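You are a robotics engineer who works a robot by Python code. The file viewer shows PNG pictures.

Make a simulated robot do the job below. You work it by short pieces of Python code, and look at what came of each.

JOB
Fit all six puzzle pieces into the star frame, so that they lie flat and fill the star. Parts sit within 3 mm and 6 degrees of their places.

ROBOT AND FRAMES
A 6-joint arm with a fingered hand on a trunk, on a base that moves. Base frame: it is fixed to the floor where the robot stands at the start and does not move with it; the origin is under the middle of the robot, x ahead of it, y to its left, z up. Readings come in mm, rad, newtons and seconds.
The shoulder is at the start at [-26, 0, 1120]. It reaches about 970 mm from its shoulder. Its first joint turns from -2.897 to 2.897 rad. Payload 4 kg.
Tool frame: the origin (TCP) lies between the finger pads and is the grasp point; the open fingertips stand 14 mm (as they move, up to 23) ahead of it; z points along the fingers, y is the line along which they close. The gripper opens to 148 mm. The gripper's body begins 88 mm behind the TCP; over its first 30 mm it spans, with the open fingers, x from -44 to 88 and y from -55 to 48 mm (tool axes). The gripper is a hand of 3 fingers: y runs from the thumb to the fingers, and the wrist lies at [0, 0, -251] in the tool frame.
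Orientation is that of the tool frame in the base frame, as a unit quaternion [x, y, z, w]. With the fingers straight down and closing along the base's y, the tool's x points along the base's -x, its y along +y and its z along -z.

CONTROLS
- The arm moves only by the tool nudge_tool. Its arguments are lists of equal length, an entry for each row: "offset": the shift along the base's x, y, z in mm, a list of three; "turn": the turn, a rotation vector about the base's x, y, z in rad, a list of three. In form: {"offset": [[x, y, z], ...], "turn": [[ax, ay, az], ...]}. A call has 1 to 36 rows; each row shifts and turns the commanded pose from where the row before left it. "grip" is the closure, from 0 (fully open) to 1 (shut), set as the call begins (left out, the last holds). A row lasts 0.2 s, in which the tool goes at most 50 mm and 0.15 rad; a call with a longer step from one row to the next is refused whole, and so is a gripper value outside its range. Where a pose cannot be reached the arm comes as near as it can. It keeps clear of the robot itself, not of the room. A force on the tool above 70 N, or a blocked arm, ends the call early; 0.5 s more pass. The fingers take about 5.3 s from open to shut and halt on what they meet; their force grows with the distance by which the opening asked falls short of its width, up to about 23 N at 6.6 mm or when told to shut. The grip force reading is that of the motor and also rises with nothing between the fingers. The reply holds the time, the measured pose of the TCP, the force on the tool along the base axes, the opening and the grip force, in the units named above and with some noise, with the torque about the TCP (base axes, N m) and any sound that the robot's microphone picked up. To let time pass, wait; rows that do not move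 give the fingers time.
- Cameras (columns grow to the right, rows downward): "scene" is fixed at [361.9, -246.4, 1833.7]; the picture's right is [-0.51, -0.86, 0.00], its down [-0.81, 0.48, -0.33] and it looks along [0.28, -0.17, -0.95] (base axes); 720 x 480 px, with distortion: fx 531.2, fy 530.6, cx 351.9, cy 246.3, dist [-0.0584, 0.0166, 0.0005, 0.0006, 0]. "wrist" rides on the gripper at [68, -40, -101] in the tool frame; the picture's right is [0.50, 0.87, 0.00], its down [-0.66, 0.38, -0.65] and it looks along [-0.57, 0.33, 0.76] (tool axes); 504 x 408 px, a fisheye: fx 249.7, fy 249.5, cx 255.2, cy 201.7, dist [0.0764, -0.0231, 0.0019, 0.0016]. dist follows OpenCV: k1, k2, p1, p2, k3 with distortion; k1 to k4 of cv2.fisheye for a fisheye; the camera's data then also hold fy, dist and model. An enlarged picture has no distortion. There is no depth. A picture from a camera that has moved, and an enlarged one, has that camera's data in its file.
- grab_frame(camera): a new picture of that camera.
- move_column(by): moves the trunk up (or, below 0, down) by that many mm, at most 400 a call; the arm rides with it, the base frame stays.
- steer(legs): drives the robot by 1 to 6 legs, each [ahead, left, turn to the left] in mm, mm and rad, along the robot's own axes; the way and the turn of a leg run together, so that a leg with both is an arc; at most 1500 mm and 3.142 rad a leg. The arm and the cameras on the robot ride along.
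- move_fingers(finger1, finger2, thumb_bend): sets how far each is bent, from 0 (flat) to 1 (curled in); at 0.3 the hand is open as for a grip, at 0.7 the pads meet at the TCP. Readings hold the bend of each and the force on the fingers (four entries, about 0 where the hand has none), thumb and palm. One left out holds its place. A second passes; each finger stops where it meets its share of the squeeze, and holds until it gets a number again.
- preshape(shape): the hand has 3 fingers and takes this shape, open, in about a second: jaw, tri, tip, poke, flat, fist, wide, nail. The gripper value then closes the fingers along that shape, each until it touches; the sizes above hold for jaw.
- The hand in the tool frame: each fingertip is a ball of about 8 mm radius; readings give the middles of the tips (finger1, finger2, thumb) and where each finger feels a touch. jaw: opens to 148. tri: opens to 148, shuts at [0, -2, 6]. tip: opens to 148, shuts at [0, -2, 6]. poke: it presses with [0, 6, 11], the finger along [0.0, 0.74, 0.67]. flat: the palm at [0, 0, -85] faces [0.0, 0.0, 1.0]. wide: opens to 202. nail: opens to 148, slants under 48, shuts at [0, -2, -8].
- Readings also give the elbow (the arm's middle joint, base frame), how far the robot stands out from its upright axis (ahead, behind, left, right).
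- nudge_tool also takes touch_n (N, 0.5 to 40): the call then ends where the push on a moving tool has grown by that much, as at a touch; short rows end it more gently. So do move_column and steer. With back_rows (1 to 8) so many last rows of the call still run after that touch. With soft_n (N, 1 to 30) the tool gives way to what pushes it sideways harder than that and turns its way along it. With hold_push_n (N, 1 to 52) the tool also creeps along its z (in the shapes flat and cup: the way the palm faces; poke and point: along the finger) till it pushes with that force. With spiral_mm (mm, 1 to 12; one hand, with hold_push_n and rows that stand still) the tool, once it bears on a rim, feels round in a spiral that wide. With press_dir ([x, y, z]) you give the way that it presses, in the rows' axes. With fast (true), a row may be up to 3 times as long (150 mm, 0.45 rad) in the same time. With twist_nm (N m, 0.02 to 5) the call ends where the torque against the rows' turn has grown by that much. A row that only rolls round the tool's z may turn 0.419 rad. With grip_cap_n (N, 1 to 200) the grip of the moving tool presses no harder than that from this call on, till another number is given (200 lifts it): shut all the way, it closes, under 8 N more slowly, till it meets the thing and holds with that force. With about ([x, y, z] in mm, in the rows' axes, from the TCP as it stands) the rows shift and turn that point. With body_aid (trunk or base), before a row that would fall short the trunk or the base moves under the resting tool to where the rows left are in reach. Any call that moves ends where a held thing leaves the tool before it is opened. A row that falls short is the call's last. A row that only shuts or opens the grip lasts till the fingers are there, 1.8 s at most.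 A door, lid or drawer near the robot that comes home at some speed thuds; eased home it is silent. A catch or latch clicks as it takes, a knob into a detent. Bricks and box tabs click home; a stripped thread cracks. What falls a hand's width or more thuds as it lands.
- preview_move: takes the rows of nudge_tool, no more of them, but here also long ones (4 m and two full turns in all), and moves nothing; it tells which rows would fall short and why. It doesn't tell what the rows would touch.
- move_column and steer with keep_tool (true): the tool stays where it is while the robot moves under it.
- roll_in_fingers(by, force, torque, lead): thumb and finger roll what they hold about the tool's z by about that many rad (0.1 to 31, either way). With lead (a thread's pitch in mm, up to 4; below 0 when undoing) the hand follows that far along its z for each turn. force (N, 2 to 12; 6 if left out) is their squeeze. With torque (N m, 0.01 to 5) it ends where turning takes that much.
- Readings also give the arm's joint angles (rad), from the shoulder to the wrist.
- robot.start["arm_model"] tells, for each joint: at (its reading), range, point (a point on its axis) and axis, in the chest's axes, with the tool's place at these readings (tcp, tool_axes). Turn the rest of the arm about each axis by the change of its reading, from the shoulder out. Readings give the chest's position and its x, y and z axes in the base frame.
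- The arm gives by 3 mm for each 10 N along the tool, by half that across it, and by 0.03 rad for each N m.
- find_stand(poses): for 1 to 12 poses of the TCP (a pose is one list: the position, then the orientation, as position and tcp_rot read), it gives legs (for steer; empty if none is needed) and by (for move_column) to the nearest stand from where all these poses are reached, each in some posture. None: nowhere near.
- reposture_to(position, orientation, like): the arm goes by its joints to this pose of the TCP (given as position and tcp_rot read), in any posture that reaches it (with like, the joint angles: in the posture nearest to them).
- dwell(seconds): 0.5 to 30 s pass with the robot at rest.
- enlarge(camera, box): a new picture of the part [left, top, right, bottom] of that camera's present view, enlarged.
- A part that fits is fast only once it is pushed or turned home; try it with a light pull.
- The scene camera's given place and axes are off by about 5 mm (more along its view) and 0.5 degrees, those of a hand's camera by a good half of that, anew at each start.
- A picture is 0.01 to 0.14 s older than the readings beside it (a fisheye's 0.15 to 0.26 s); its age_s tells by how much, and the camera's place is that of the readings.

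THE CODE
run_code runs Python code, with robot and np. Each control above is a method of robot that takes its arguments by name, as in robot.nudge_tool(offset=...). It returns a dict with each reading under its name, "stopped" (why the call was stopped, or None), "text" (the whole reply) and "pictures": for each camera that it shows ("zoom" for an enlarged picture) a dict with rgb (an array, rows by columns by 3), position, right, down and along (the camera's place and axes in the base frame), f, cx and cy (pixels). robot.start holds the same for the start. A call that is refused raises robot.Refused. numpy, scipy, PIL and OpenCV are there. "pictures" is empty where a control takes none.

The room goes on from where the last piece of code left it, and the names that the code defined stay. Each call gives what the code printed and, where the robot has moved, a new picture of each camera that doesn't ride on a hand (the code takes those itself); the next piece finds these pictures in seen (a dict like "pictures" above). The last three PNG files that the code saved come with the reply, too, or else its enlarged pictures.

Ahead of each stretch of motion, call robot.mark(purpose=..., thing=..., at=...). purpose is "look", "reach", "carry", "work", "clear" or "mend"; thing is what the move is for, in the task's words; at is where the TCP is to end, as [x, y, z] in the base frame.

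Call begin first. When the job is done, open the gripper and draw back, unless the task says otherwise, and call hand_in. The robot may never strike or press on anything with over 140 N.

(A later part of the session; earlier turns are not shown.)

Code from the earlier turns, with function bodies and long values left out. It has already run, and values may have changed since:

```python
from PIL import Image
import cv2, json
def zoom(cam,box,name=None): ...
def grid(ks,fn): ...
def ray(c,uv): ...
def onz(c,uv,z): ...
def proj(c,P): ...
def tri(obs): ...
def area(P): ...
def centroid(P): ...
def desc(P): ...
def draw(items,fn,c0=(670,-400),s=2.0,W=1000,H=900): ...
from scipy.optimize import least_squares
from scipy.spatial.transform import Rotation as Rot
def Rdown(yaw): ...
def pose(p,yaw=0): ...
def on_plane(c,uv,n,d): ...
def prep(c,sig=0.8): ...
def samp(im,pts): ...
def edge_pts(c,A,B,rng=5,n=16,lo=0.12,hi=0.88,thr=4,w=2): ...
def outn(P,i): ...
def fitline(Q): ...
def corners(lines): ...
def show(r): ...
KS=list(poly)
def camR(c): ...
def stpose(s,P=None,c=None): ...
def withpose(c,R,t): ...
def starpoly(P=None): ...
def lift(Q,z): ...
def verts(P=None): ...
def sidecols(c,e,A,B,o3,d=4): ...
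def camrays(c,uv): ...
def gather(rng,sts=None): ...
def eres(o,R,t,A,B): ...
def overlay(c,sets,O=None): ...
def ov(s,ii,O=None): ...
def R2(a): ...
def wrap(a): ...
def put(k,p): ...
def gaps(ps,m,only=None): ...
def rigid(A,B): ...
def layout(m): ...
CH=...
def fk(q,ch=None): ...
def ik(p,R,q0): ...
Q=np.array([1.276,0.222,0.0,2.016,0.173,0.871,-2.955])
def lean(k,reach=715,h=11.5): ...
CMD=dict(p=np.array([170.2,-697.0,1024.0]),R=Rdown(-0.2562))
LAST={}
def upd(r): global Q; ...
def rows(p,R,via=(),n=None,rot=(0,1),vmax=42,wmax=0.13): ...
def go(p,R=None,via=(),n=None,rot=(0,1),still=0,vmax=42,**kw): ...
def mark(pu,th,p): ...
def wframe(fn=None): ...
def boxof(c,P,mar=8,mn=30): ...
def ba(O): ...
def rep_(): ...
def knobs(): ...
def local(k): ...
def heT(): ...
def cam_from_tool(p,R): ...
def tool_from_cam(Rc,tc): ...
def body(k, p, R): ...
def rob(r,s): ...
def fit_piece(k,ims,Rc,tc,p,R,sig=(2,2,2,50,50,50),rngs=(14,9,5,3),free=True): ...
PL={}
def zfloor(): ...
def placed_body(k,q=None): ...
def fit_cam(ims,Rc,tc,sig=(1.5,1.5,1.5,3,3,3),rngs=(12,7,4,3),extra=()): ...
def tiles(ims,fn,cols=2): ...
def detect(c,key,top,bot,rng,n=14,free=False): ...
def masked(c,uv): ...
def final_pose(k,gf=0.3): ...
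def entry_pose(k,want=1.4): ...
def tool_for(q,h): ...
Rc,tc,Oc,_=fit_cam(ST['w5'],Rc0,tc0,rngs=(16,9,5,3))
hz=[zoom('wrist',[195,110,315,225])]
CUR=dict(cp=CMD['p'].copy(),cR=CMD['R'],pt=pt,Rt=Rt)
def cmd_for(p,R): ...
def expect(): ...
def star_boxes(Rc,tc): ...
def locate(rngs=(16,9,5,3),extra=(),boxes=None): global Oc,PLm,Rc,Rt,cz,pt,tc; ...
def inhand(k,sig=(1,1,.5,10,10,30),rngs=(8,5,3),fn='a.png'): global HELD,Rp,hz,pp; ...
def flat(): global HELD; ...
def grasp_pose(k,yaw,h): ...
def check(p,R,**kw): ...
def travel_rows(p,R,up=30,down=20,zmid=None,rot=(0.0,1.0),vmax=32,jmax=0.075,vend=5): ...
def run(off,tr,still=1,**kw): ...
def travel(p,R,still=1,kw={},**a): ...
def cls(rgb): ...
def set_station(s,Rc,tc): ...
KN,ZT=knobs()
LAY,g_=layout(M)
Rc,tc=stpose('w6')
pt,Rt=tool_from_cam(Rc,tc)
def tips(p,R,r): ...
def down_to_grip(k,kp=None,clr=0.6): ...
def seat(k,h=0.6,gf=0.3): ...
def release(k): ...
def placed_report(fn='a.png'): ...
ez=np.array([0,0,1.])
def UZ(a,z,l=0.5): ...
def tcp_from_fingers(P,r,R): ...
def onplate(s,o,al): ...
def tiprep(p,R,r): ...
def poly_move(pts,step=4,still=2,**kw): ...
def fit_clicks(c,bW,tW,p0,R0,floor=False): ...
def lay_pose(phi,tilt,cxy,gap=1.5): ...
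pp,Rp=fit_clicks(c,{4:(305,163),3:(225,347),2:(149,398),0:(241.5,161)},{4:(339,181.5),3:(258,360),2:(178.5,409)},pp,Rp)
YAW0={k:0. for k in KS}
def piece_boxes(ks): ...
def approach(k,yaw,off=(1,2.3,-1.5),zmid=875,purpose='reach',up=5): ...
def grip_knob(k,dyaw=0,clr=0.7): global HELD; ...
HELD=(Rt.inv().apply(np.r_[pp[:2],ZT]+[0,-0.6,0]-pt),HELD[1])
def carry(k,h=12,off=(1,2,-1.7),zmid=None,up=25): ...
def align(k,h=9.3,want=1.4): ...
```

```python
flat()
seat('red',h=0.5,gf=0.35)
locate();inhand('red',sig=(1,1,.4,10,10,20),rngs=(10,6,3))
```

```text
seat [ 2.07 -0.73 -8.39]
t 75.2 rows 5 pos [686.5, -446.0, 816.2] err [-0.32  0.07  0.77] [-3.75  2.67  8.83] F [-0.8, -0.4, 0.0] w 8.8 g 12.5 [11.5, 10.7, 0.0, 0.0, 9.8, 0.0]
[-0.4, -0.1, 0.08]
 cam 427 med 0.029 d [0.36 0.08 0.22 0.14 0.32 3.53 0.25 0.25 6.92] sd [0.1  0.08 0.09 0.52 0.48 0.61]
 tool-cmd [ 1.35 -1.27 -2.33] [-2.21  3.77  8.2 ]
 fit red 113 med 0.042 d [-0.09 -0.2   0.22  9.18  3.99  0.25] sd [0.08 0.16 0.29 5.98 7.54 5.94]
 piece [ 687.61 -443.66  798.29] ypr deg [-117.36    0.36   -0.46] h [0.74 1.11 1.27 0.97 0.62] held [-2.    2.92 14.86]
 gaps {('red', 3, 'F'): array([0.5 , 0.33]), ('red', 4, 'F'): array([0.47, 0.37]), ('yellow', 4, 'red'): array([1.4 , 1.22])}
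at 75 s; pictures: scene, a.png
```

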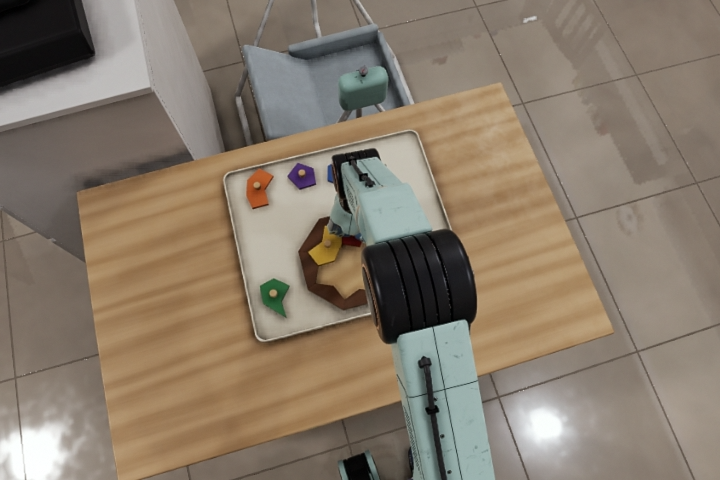

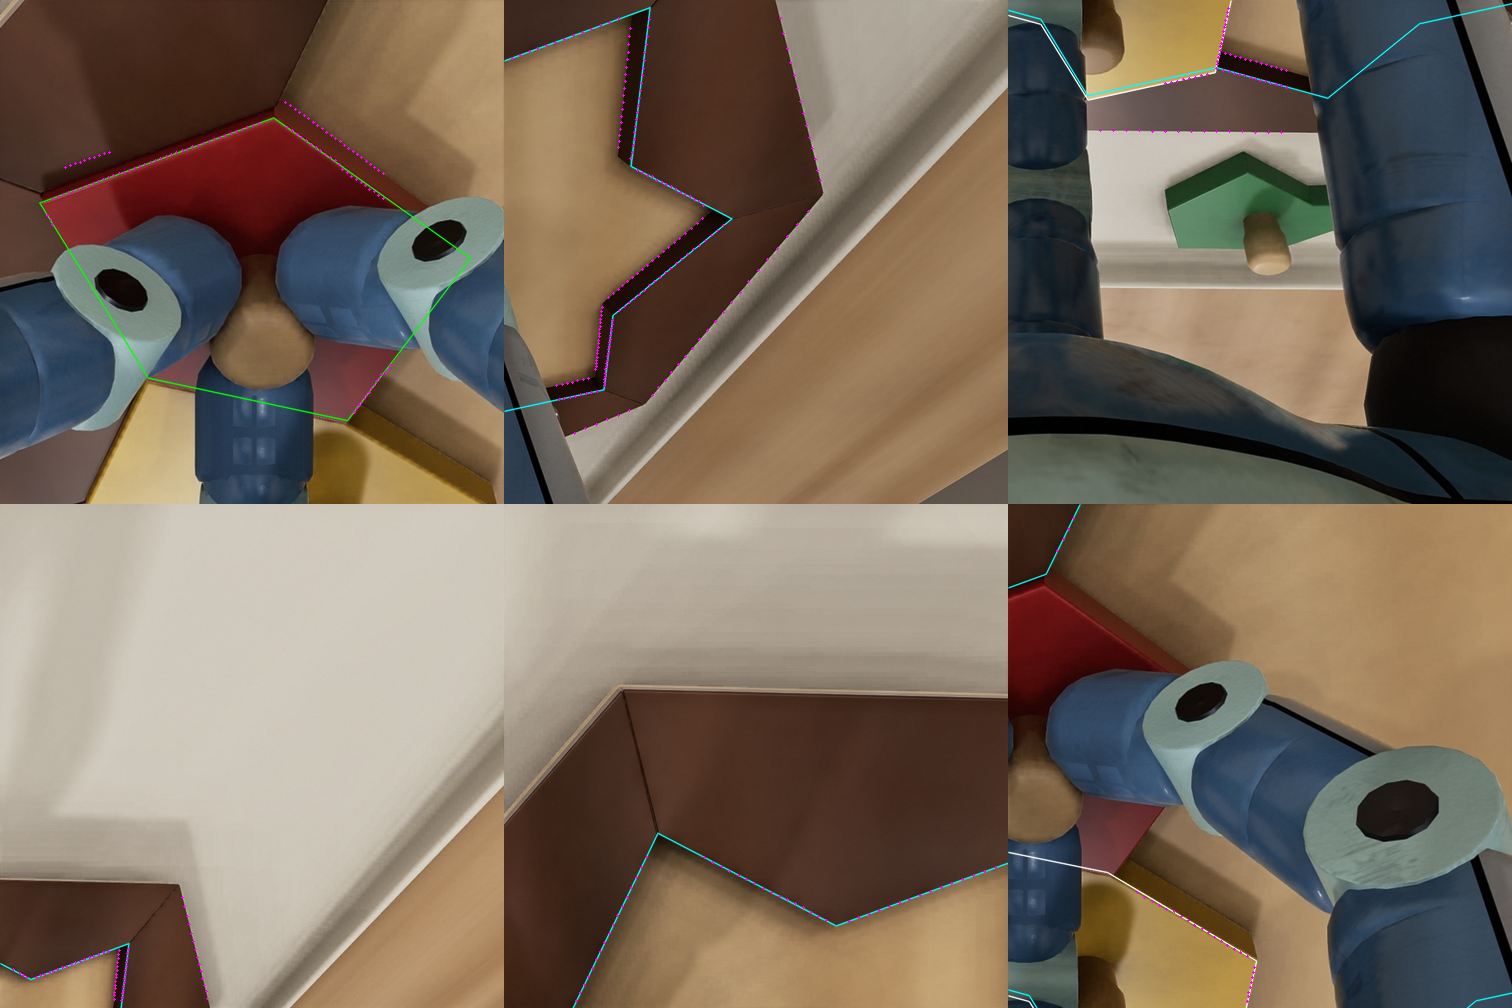

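```python
def release(k,h=0,wide=0.80):
    PL[k]=np.r_[pp[:2],Rp.as_euler('ZYX')[0]]
    dz=np.array([-h,0,0.6,1.0,1.5,3,5,6,6,4]);mark('clear',k+' puzzle piece',CMD['p']+[0,0,dz.sum()])
    run(np.outer(dz,[0,0,1]),np.zeros((len(dz),3)),still=1,grip=wide)
release('red',0.6)
wframe('b.png');locate();placed_report()
```

```text
t 78.5 rows 11 pos [686.0, -447.7, 840.9] err [-0.82 -1.63 -1.03] F [0.4, -0.5, 1.0] w 29.7 g 0.1 [0.0, 0.0, 0.1, 0.0, 0.1, 0.0]
 cam 449 med 0.038 d [ 0.04 -0.02 -0.33 -0.81 -1.02 -7.73  0.12  0.24  5.79 -0.17  0.09 -7.62] sd [0.12 0.11 0.11 0.62 0.6  0.71]
 tool-cmd [ 2.12 -1.53 -2.7 ] [-3.01  2.77  0.47]
{'yellow': array([ 691.09, -384.43,    2.08]), 'red': array([ 687.44, -443.57,   -2.06])}
{('yellow', 0, 'F'): array([0.63, 0.34]), ('yellow', 1, 'F'): array([0.33, 0.  ]), ('yellow', 2, 'F'): array([ 0.01, -0.26]), ('yellow', 3, 'F'): array([ 0.33, -0.11]), ('red', 3, 'F'): array([0.56, 0.65]), ('red', 4, 'F'): array([0.32, 0.5 ]), ('yellow', 4, 'red'): array([2.05, 1.4 ])}
at 79 s; pictures: scene, b.png, a.png
```

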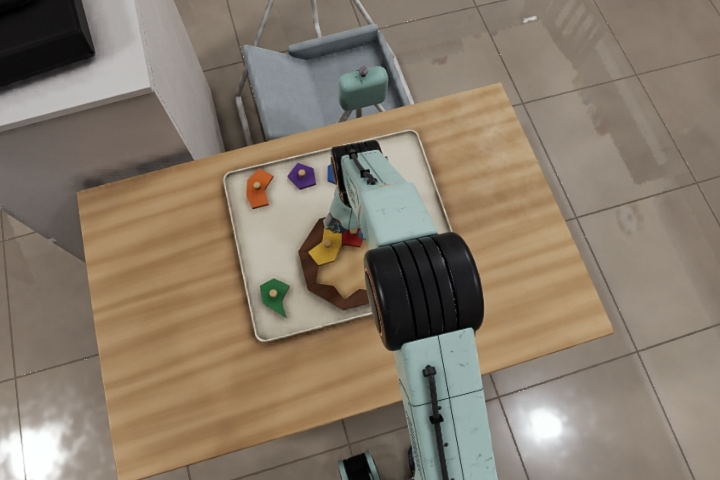

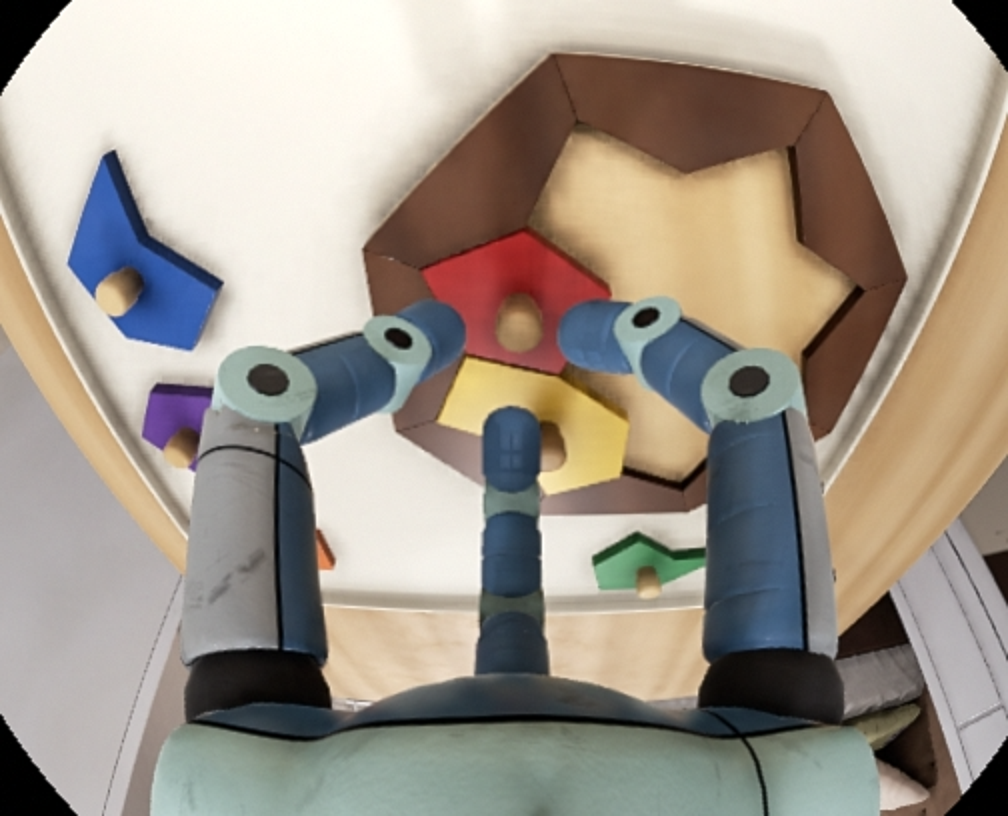

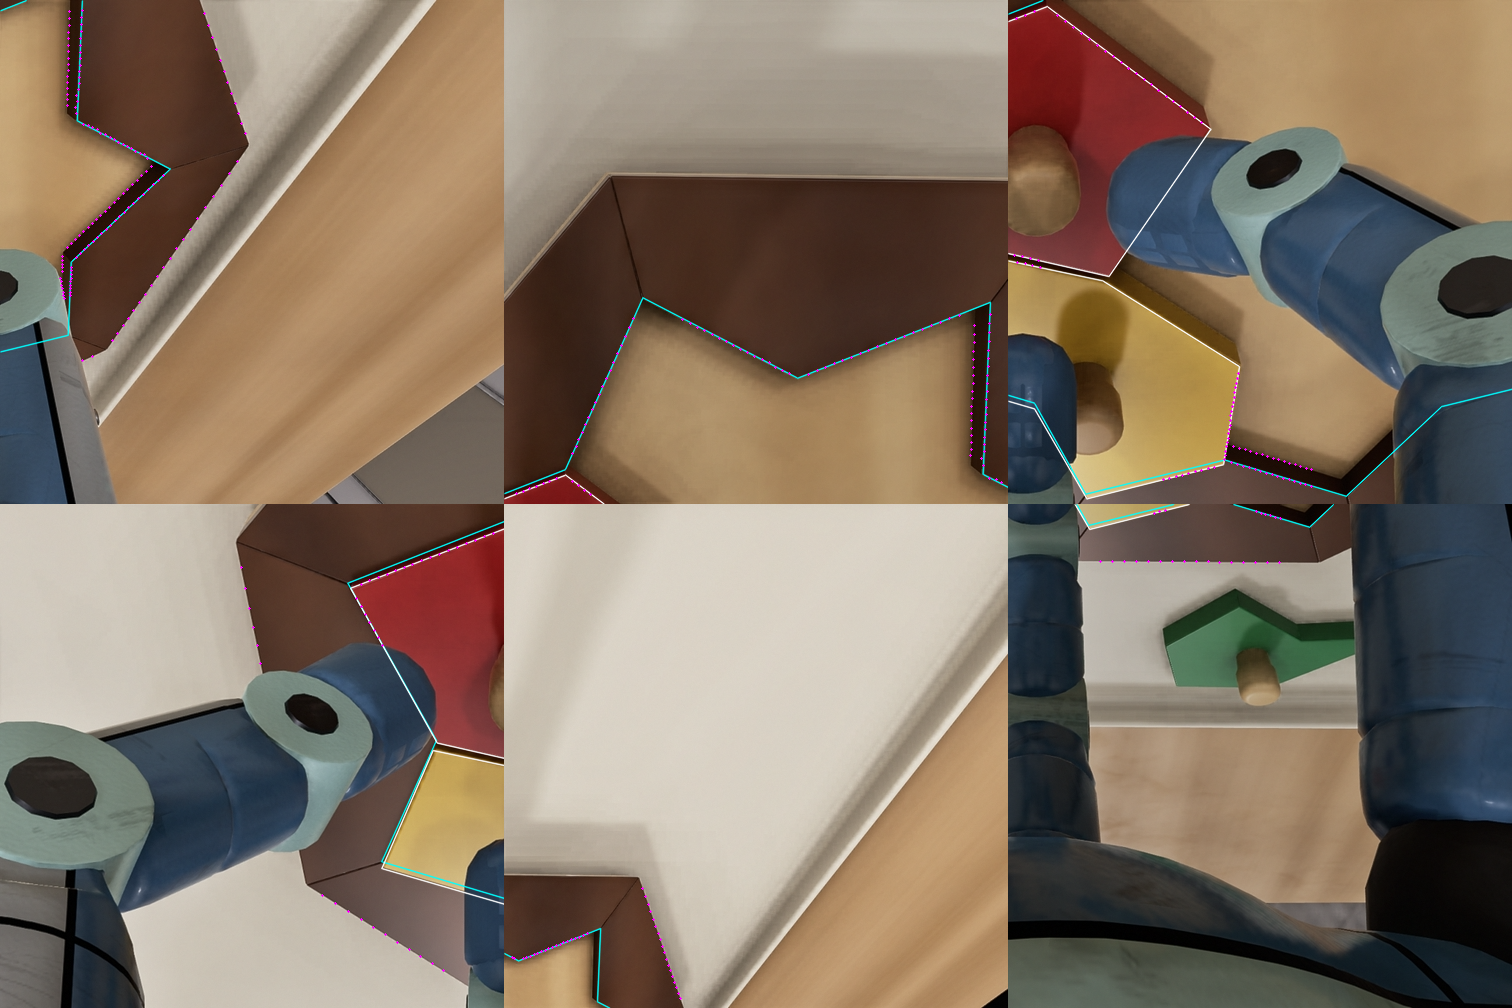

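```python
PL['yellow']=np.array([691.0,-384.6,2.071])
def approach(k,yaw,off=(1,2.3,-1.5),zmid=875,purpose='reach',up=5):
    gp,gR=grasp_pose(k,yaw,10.5);mark(purpose,k+' puzzle piece',gp-off);p=gp+[0,0,22]
    travel(p-off,gR,up=up,down=10,zmid=zmid,still=2,kw=dict(grip=0.825))
    CUR.update(cp=CMD['p'].copy(),cR=CMD['R'],pt=p,Rt=gR)
    rest=[j for j in KS if j not in PL]
    wframe('b.png');locate(rngs=(26,16,9,5,3),extra=rest,boxes=piece_boxes([k]+[j for j in rest if j!=k]))
    print(tips(pt,Rt,21).mean(0)-np.r_[KN[k],ZT],Q)
    V=verts();Image.fromarray(overlay(withpose(cz[0],Rc,tc),[(V[k,1],(0,255,255))],[o for o in Oc if o['im']==0])).save('a.png')
CH['p']=np.array(LAST['chest position']);SH=CH['p']+CH['R']@[30,0,0];print(SH)
approach('orange',-33,off=(0.5,1.5,-1.5),zmid=868)
```

```text
[ 131.15 -276.52 1120.89]
 lean 8.8
t 82.8 rows 21 pos [882.9, -322.9, 829.3] err [ 0.54  0.25 -1.09] F [0.49, -0.39, -0.01] w 25.9 g 0.1 [0.2, 0.0, 0.0, 0.0, 0.0, 0.1]
 cam 239 med 0.051 d [ 1.34 -0.83 -0.08 -1.49  2.24  3.15  0.    0.    0.    0.    0.    0.  ] sd [0.24 0.28 0.2  1.38 1.57 1.12]
 tool-cmd [ 1.65  0.84 -1.79] [-1.49  2.24  3.15]
[ 1.14 -0.67 32.21] [-0.19  1.25  0.    0.5  -0.03  1.1  -1.05]
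at 83 s; pictures: scene, b.png, a.png
```

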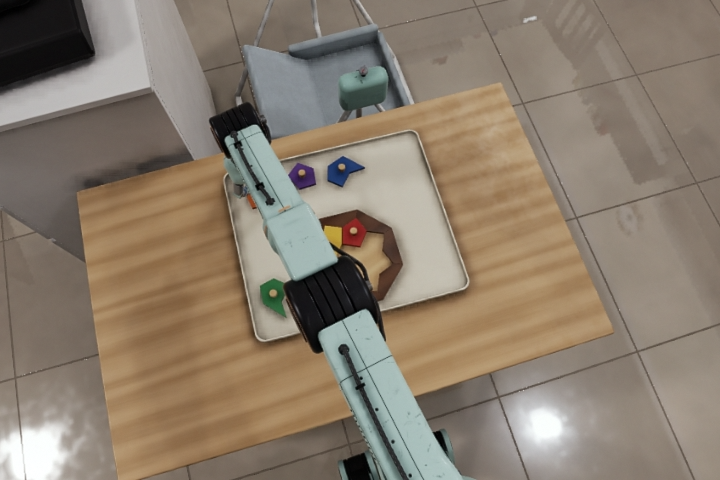

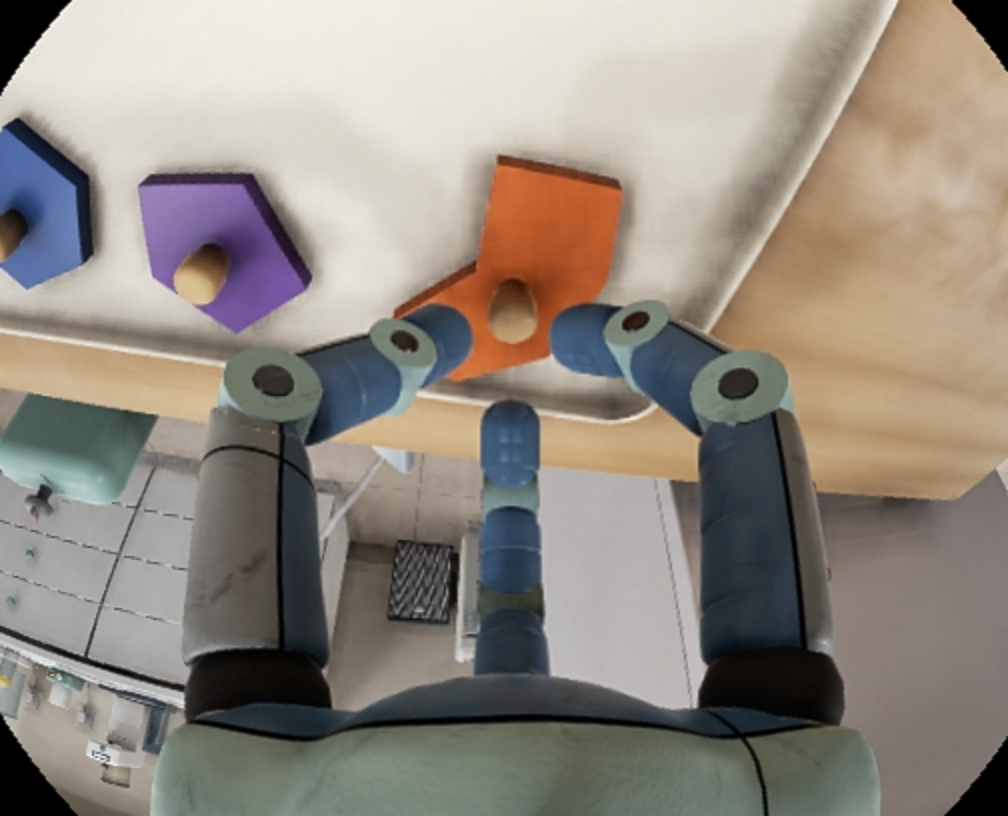

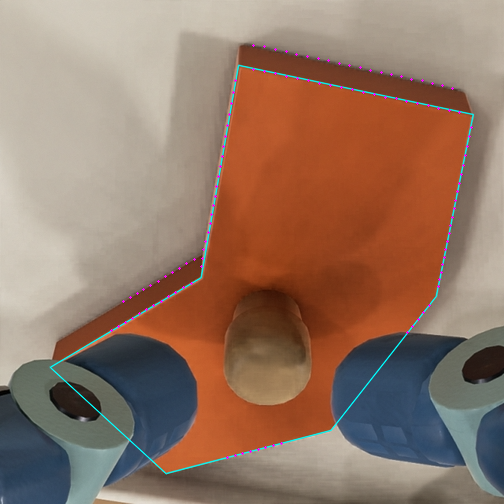

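```python
grip_knob('orange',0,clr=-0.4)
```

```text
down [ -1.14   0.67 -22.89] h 9.32631777505419
t 84.3 rows 5 pos [881.4, -323.1, 807.0] err [ 0.18 -0.62 -0.51] [0.49 4.75 4.78] F [0.3, 0.1, 2.3] w 26.0 g 0.1 [2.4, 0.0, 0.0, 0.0, 0.0, 0.0]
t 86.0 rows 1 pos [880.7, -323.2, 808.8] err [-0.52 -0.72  1.29] [-3.33  5.88  4.48] F [-0.7, -0.7, 4.5] w 14.4 g 12.3 [8.3, 9.6, 0.0, 0.0, 14.0, 0.1]
[[5.5, 4.4, 4.0], [-10.4, 8.1, 3.7], [0.2, -16.6, 5.7]]
 cam 123 med 0.018 d [-0.51 -0.57  0.47  0.1   1.27  1.13  0.    0.    0.    0.    0.    0.  ] sd [0.35 0.33 0.36 2.23 2.01 2.16]
 tool-cmd [ 1.03  0.39 -1.44] [-1.39  3.51  4.28]
 fit orange 98 med 0.080 d [  1.91  -3.77   1.9   10.22 -17.76 -10.97] sd [0.23 0.21 0.3  9.49 7.   5.89]
 piece [ 885.68 -325.47  792.36] ypr deg [-0.63 -1.01  0.59] h [-4.49 -5.23 -5.24 -5.77 -5.26 -4.71 -4.32] held [-2.89 -2.   14.09]
at 86 s; pictures: scene, a.png
```

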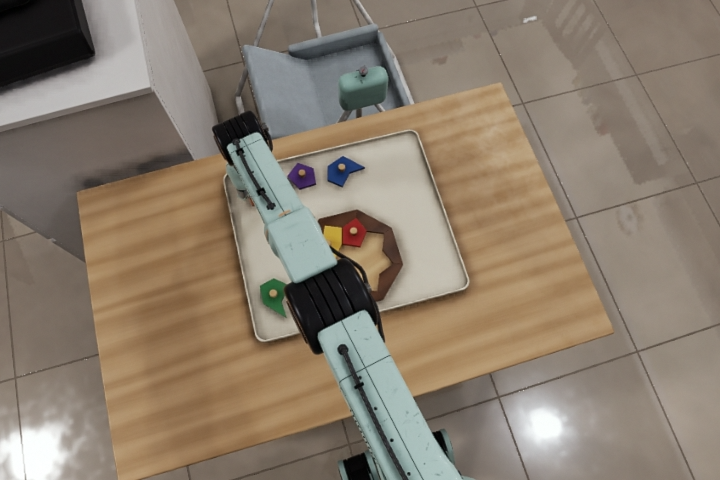

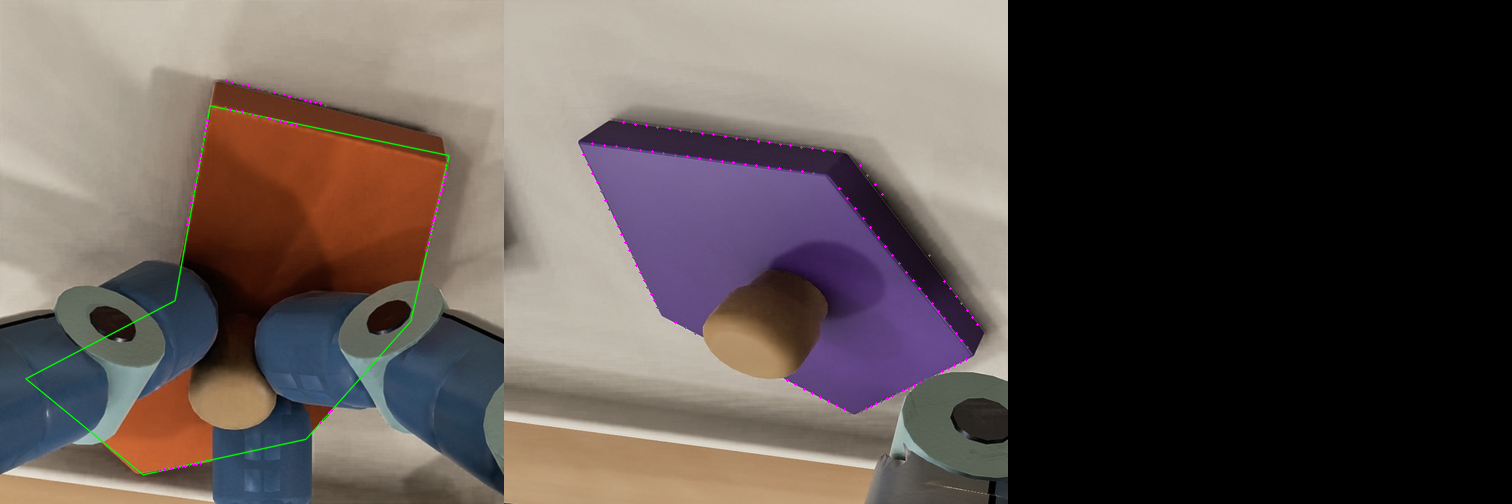

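```python
inhand('orange',sig=(2,2,2,80,80,50),rngs=(16,10,6,3),fn='c.png')
print(LAST.get('touch'))
```

```text
fit orange 153 med 0.045 d [  0.17  -0.63   0.17  31.66 -17.69 -14.43] sd [0.19 0.08 0.22 8.26 5.76 2.25]
 piece [ 885.85 -326.1   792.53] ypr deg [-1.51 -1.99  2.42] h [-4.37 -6.21 -5.55 -6.4  -4.64 -3.6  -3.25] held [-3.39 -2.42 13.96]
[[0.8, 1.5, 5.0], [-6.8, 3.1, 5.1], [1.5, -17.7, 14.1]]
at 86 s; pictures: c.png
```

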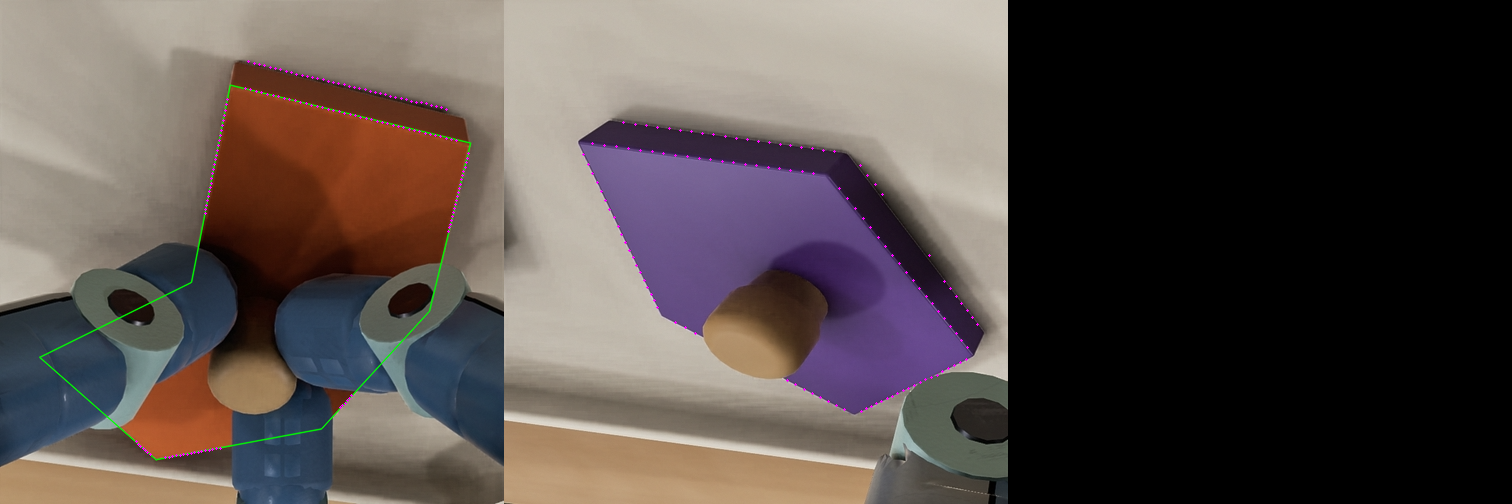

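```python
mark('carry','orange puzzle piece',tool_for(LAY['orange'],0)[0])
run(np.outer([2,3,4,3],ez),np.zeros((4,3)),still=2);print(LAST.get('touch'),LAST['fingertips'])
rest=['purple','blue'];locate(extra=rest,boxes=piece_boxes(rest))
inhand('orange',sig=(2,2,2,100,100,60),rngs=(20,16,10,6,3))
```

```text
t 87.4 rows 6 pos [881.4, -322.9, 819.3] err [ 0.18 -0.42 -0.21] F [-0.02, -0.04, -0.32] w 14.6 g 8.7 [2.8, 7.8, 0.0, 0.0, 9.2, 0.1]
[[1.0, -1.0, 5.5], [-8.5, 1.2, 4.9], [-0.7, -13.6, 7.2]] [[4.5, 2.7, 3.6], [-11.0, 7.2, 3.8], [0.2, -16.6, 5.7]]
 cam 125 med 0.018 d [ 0.25  0.09 -0.92  1.47  0.2   0.46  0.    0.    0.    0.    0.    0.  ] sd [0.36 0.35 0.37 2.26 2.03 2.12]
 tool-cmd [ 1.26  0.66 -2.39] [0.08 3.71 4.74]
 fit orange 86 med 0.060 d [   0.76   -1.08    0.48  132.93  -33.82 -177.92] sd [ 0.27  0.25  0.31 13.77  7.76  9.04]
 piece [ 886.84 -326.88  804.06] ypr deg [-12.03  -3.01  10.3 ] h [ 4.76 -0.12  4.43  4.18 10.81 12.12 10.55] held [-4.67 -2.89 13.61]
at 87 s; pictures: scene, a.png
```

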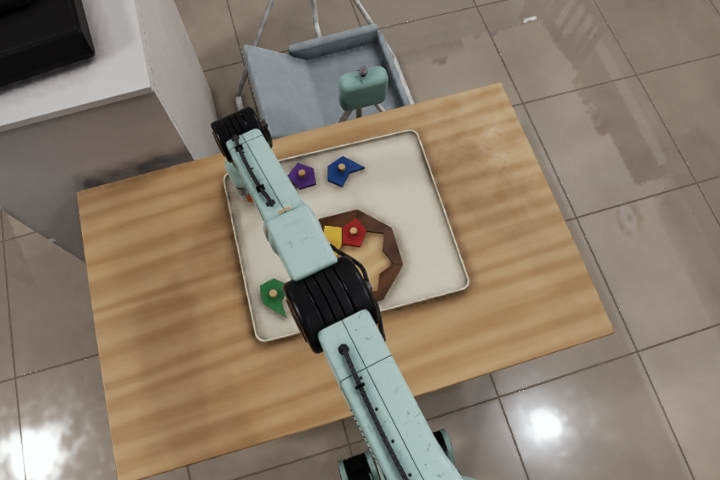

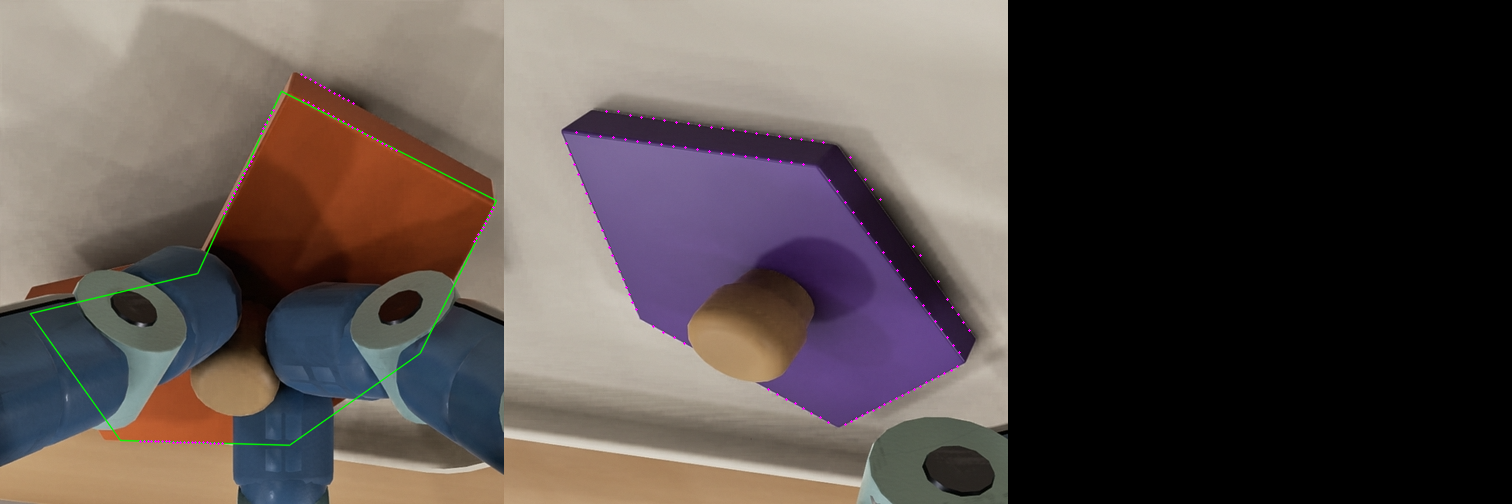

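```python
def fit_clicks(k,c,bW,tW,p0,R0):
    def f(x):
        t,b=body(k,p0+x[:3],Rot.from_rotvec(x[3:])*R0)
        return np.concatenate([(proj(c,b[list(bW)])-list(bW.values())).ravel(),(proj(c,t[list(tW)])-list(tW.values())).ravel(),x[:3]/5,x[3:]/.3])
    s=least_squares(f,np.zeros(6));print(s.cost,s.x);return p0+s.x[:3],Rot.from_rotvec(s.x[3:])*R0
pp,Rp=fit_clicks('orange',withpose(hz[0],Rc,tc),{3:(294,72),4:(491,180),1:(31,286)},{3:(291,94),4:(496,205),1:(25,300),0:(103,440)},pp,Rp)
HELD=(Rt.inv().apply(pp-pt),Rt.inv()*Rp)
inhand('orange',sig=(2,2,2,60,60,60),rngs=(8,5,3))
```

```text
61.628684184278185 [ 0.75 -1.06 -1.27 -0.03 -0.01 -0.06]
 fit orange 139 med 0.038 d [-0.85 -0.01  1.22 -2.31 12.84 11.5 ] sd [ 0.34  0.22  0.38 13.49  9.07  8.83]
 piece [ 886.74 -327.95  804.01] ypr deg [-14.66  -3.42   8.44] h [ 5.74  1.22  4.64  3.85  9.44 11.05 10.3 ] held [-5.15 -3.85 13.65]
at 87 s; pictures: a.png
```

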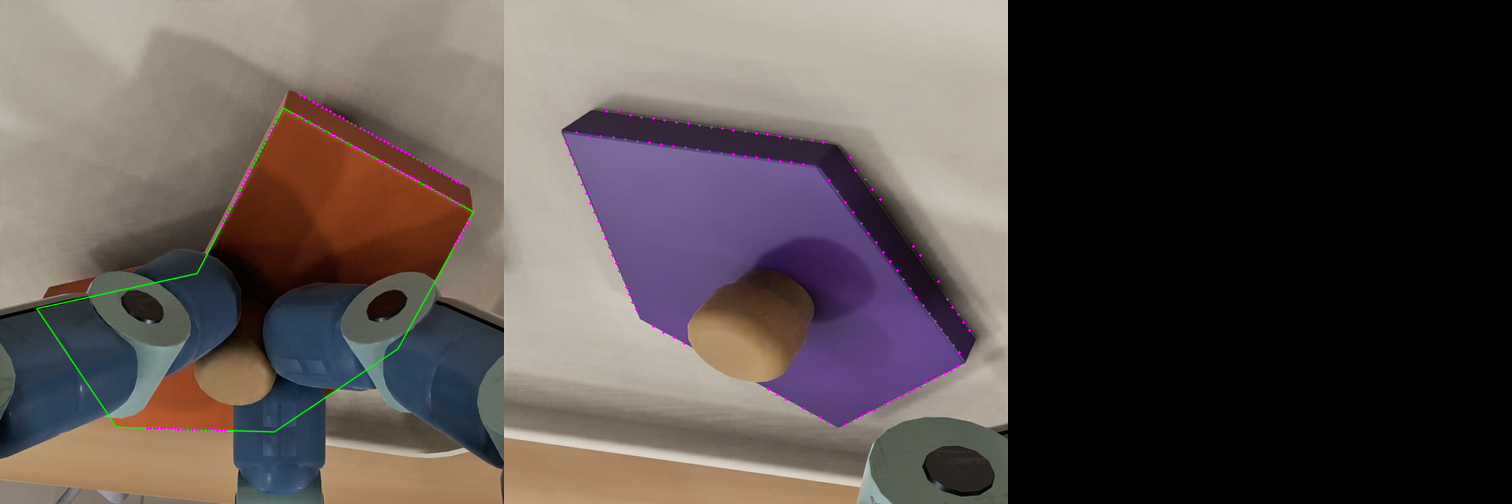

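```python
def cls(rgb):
    rgb=np.clip(np.atleast_2d(rgb),0,255).astype(np.float32)/255
    h,s,v=cv2.cvtColor(rgb[None],cv2.COLOR_RGB2HSV)[0].T
    return {'orange':(h>8)&(h<28)&(((s>.52)&(v>.3))|((s>.68)&(v>.15))),'purple':(h>252)&(h<305)&(s>.3),'blue':(h>212)&(h<240)&(s>.45),
     'yellow':(h>38)&(h<56)&(s>.5),'red':((h>340)|(h<8))&(s>.45),'green':(h>95)&(h<160)&(s>.25),
     'frame':((h<32)|(h>335))&(v<.55),'light':((h>20)&(h<70)&(s<.68)&(v>.25))|((s<.2)&(v>.22))}
def big(k,fn='a.png',O=None,ims=None):
    tb=body(k,pp,Rp);tiles([overlay(withpose(c,Rc,tc),[(tb[0],(0,255,0)),(tb[1],(255,255,0))],[o for o in O or [] if o['im']==i]) for i,c in enumerate(ims)],fn)
q4=[zoom('wrist',[x,y,x+84,y+84]) for y in (90,145) for x in (185,260)]
big('orange',ims=q4);tiles([c['rgb'] for c in q4],'b.png')
```

```text
at 87 s; pictures: a.png, b.png
```

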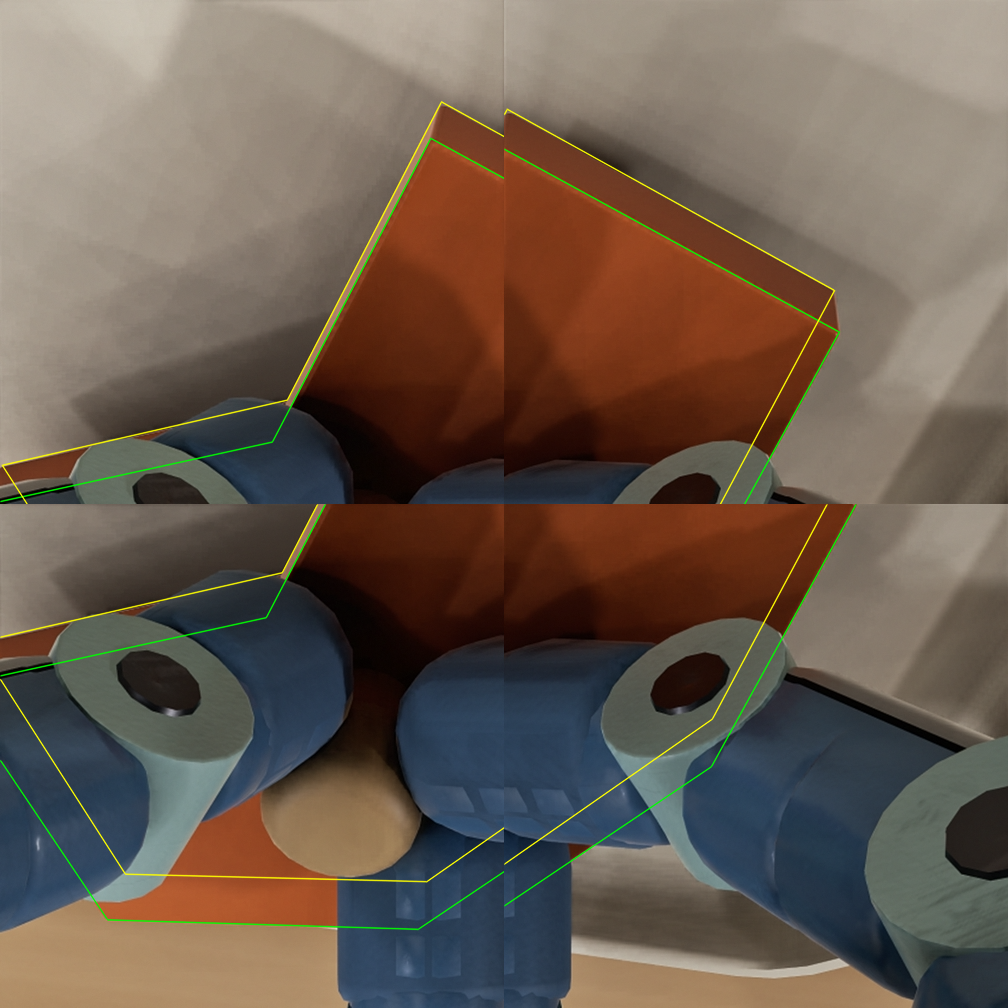

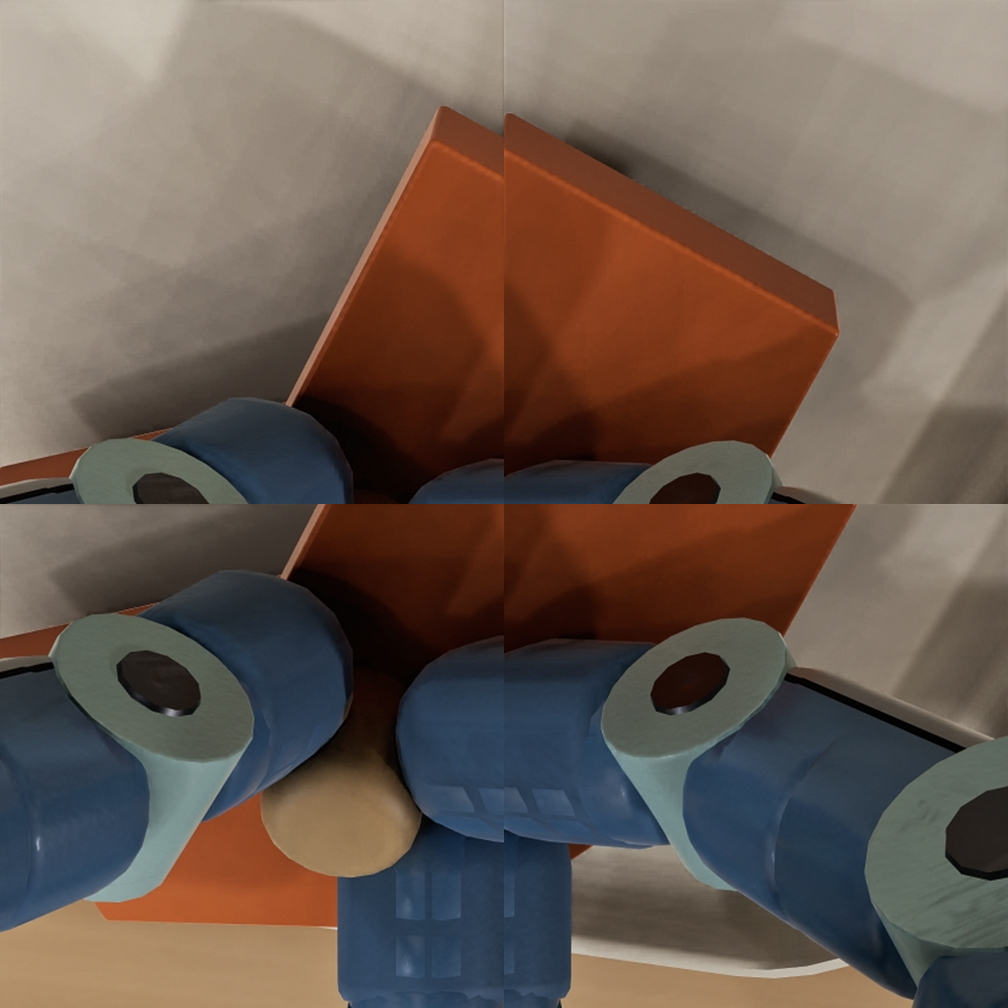

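```python
carry('orange',h=14,off=(0.5,0.5,-2.2),zmid=880,up=22);print(LAST.get('touch'),LAST['fingertips'],Q)
```

```text
entry [ 0.13  0.94 -0.01] min gap 0.60
t 92.8 rows 26 pos [622.4, -457.9, 825.2] err [-0.84  0.22 -0.92] F [-0.55, -0.05, -0.47] w 13.8 g 8.3 [1.4, 10.0, 0.1, 0.1, 9.6, 0.0]
 cam 296 med 0.032 d [-0.8  -0.54 -0.82 -0.79  0.63  3.18 -0.03  0.05 -4.18  0.29 -0.3   0.89] sd [0.1  0.13 0.11 0.62 0.62 0.73]
 tool-cmd [-0.48  0.14 -3.1 ] [-0.79  0.63  3.18]
 fit orange 147 med 0.081 d [  0.37  -0.61   0.58   1.41 -19.38 -82.56] sd [ 0.32  0.25  0.6  11.39  6.13  5.66]
 piece [ 630.08 -463.22  811.02] ypr deg [15.93 -1.03 -0.3 ] h [14.55 14.09 13.59 12.91 12.89 13.48 14.16] held [-5.56 -4.52 13.18]
 gaps {('orange', 0, 'F'): array([-1.15,  2.01]), ('orange', 1, 'F'): array([-3.42, -0.45]), ('orange', 2, 'F'): array([0.65, 3.88]), ('orange', 3, 'F'): array([-0.83,  2.27]), ('red', 0, 'orange'): array([4.29, 1.41])}
[[-1.1, 0.3, 4.9], [-8.8, 1.6, 4.7], [-1.1, -10.7, 6.4]] [[6.1, 2.8, 4.0], [-12.0, 7.6, 5.3], [0.6, -16.4, 5.6]] [ 0.08  0.64  0.    1.86 -0.07  0.36 -1.89]
at 93 s; pictures: scene, b.png, a.png
```

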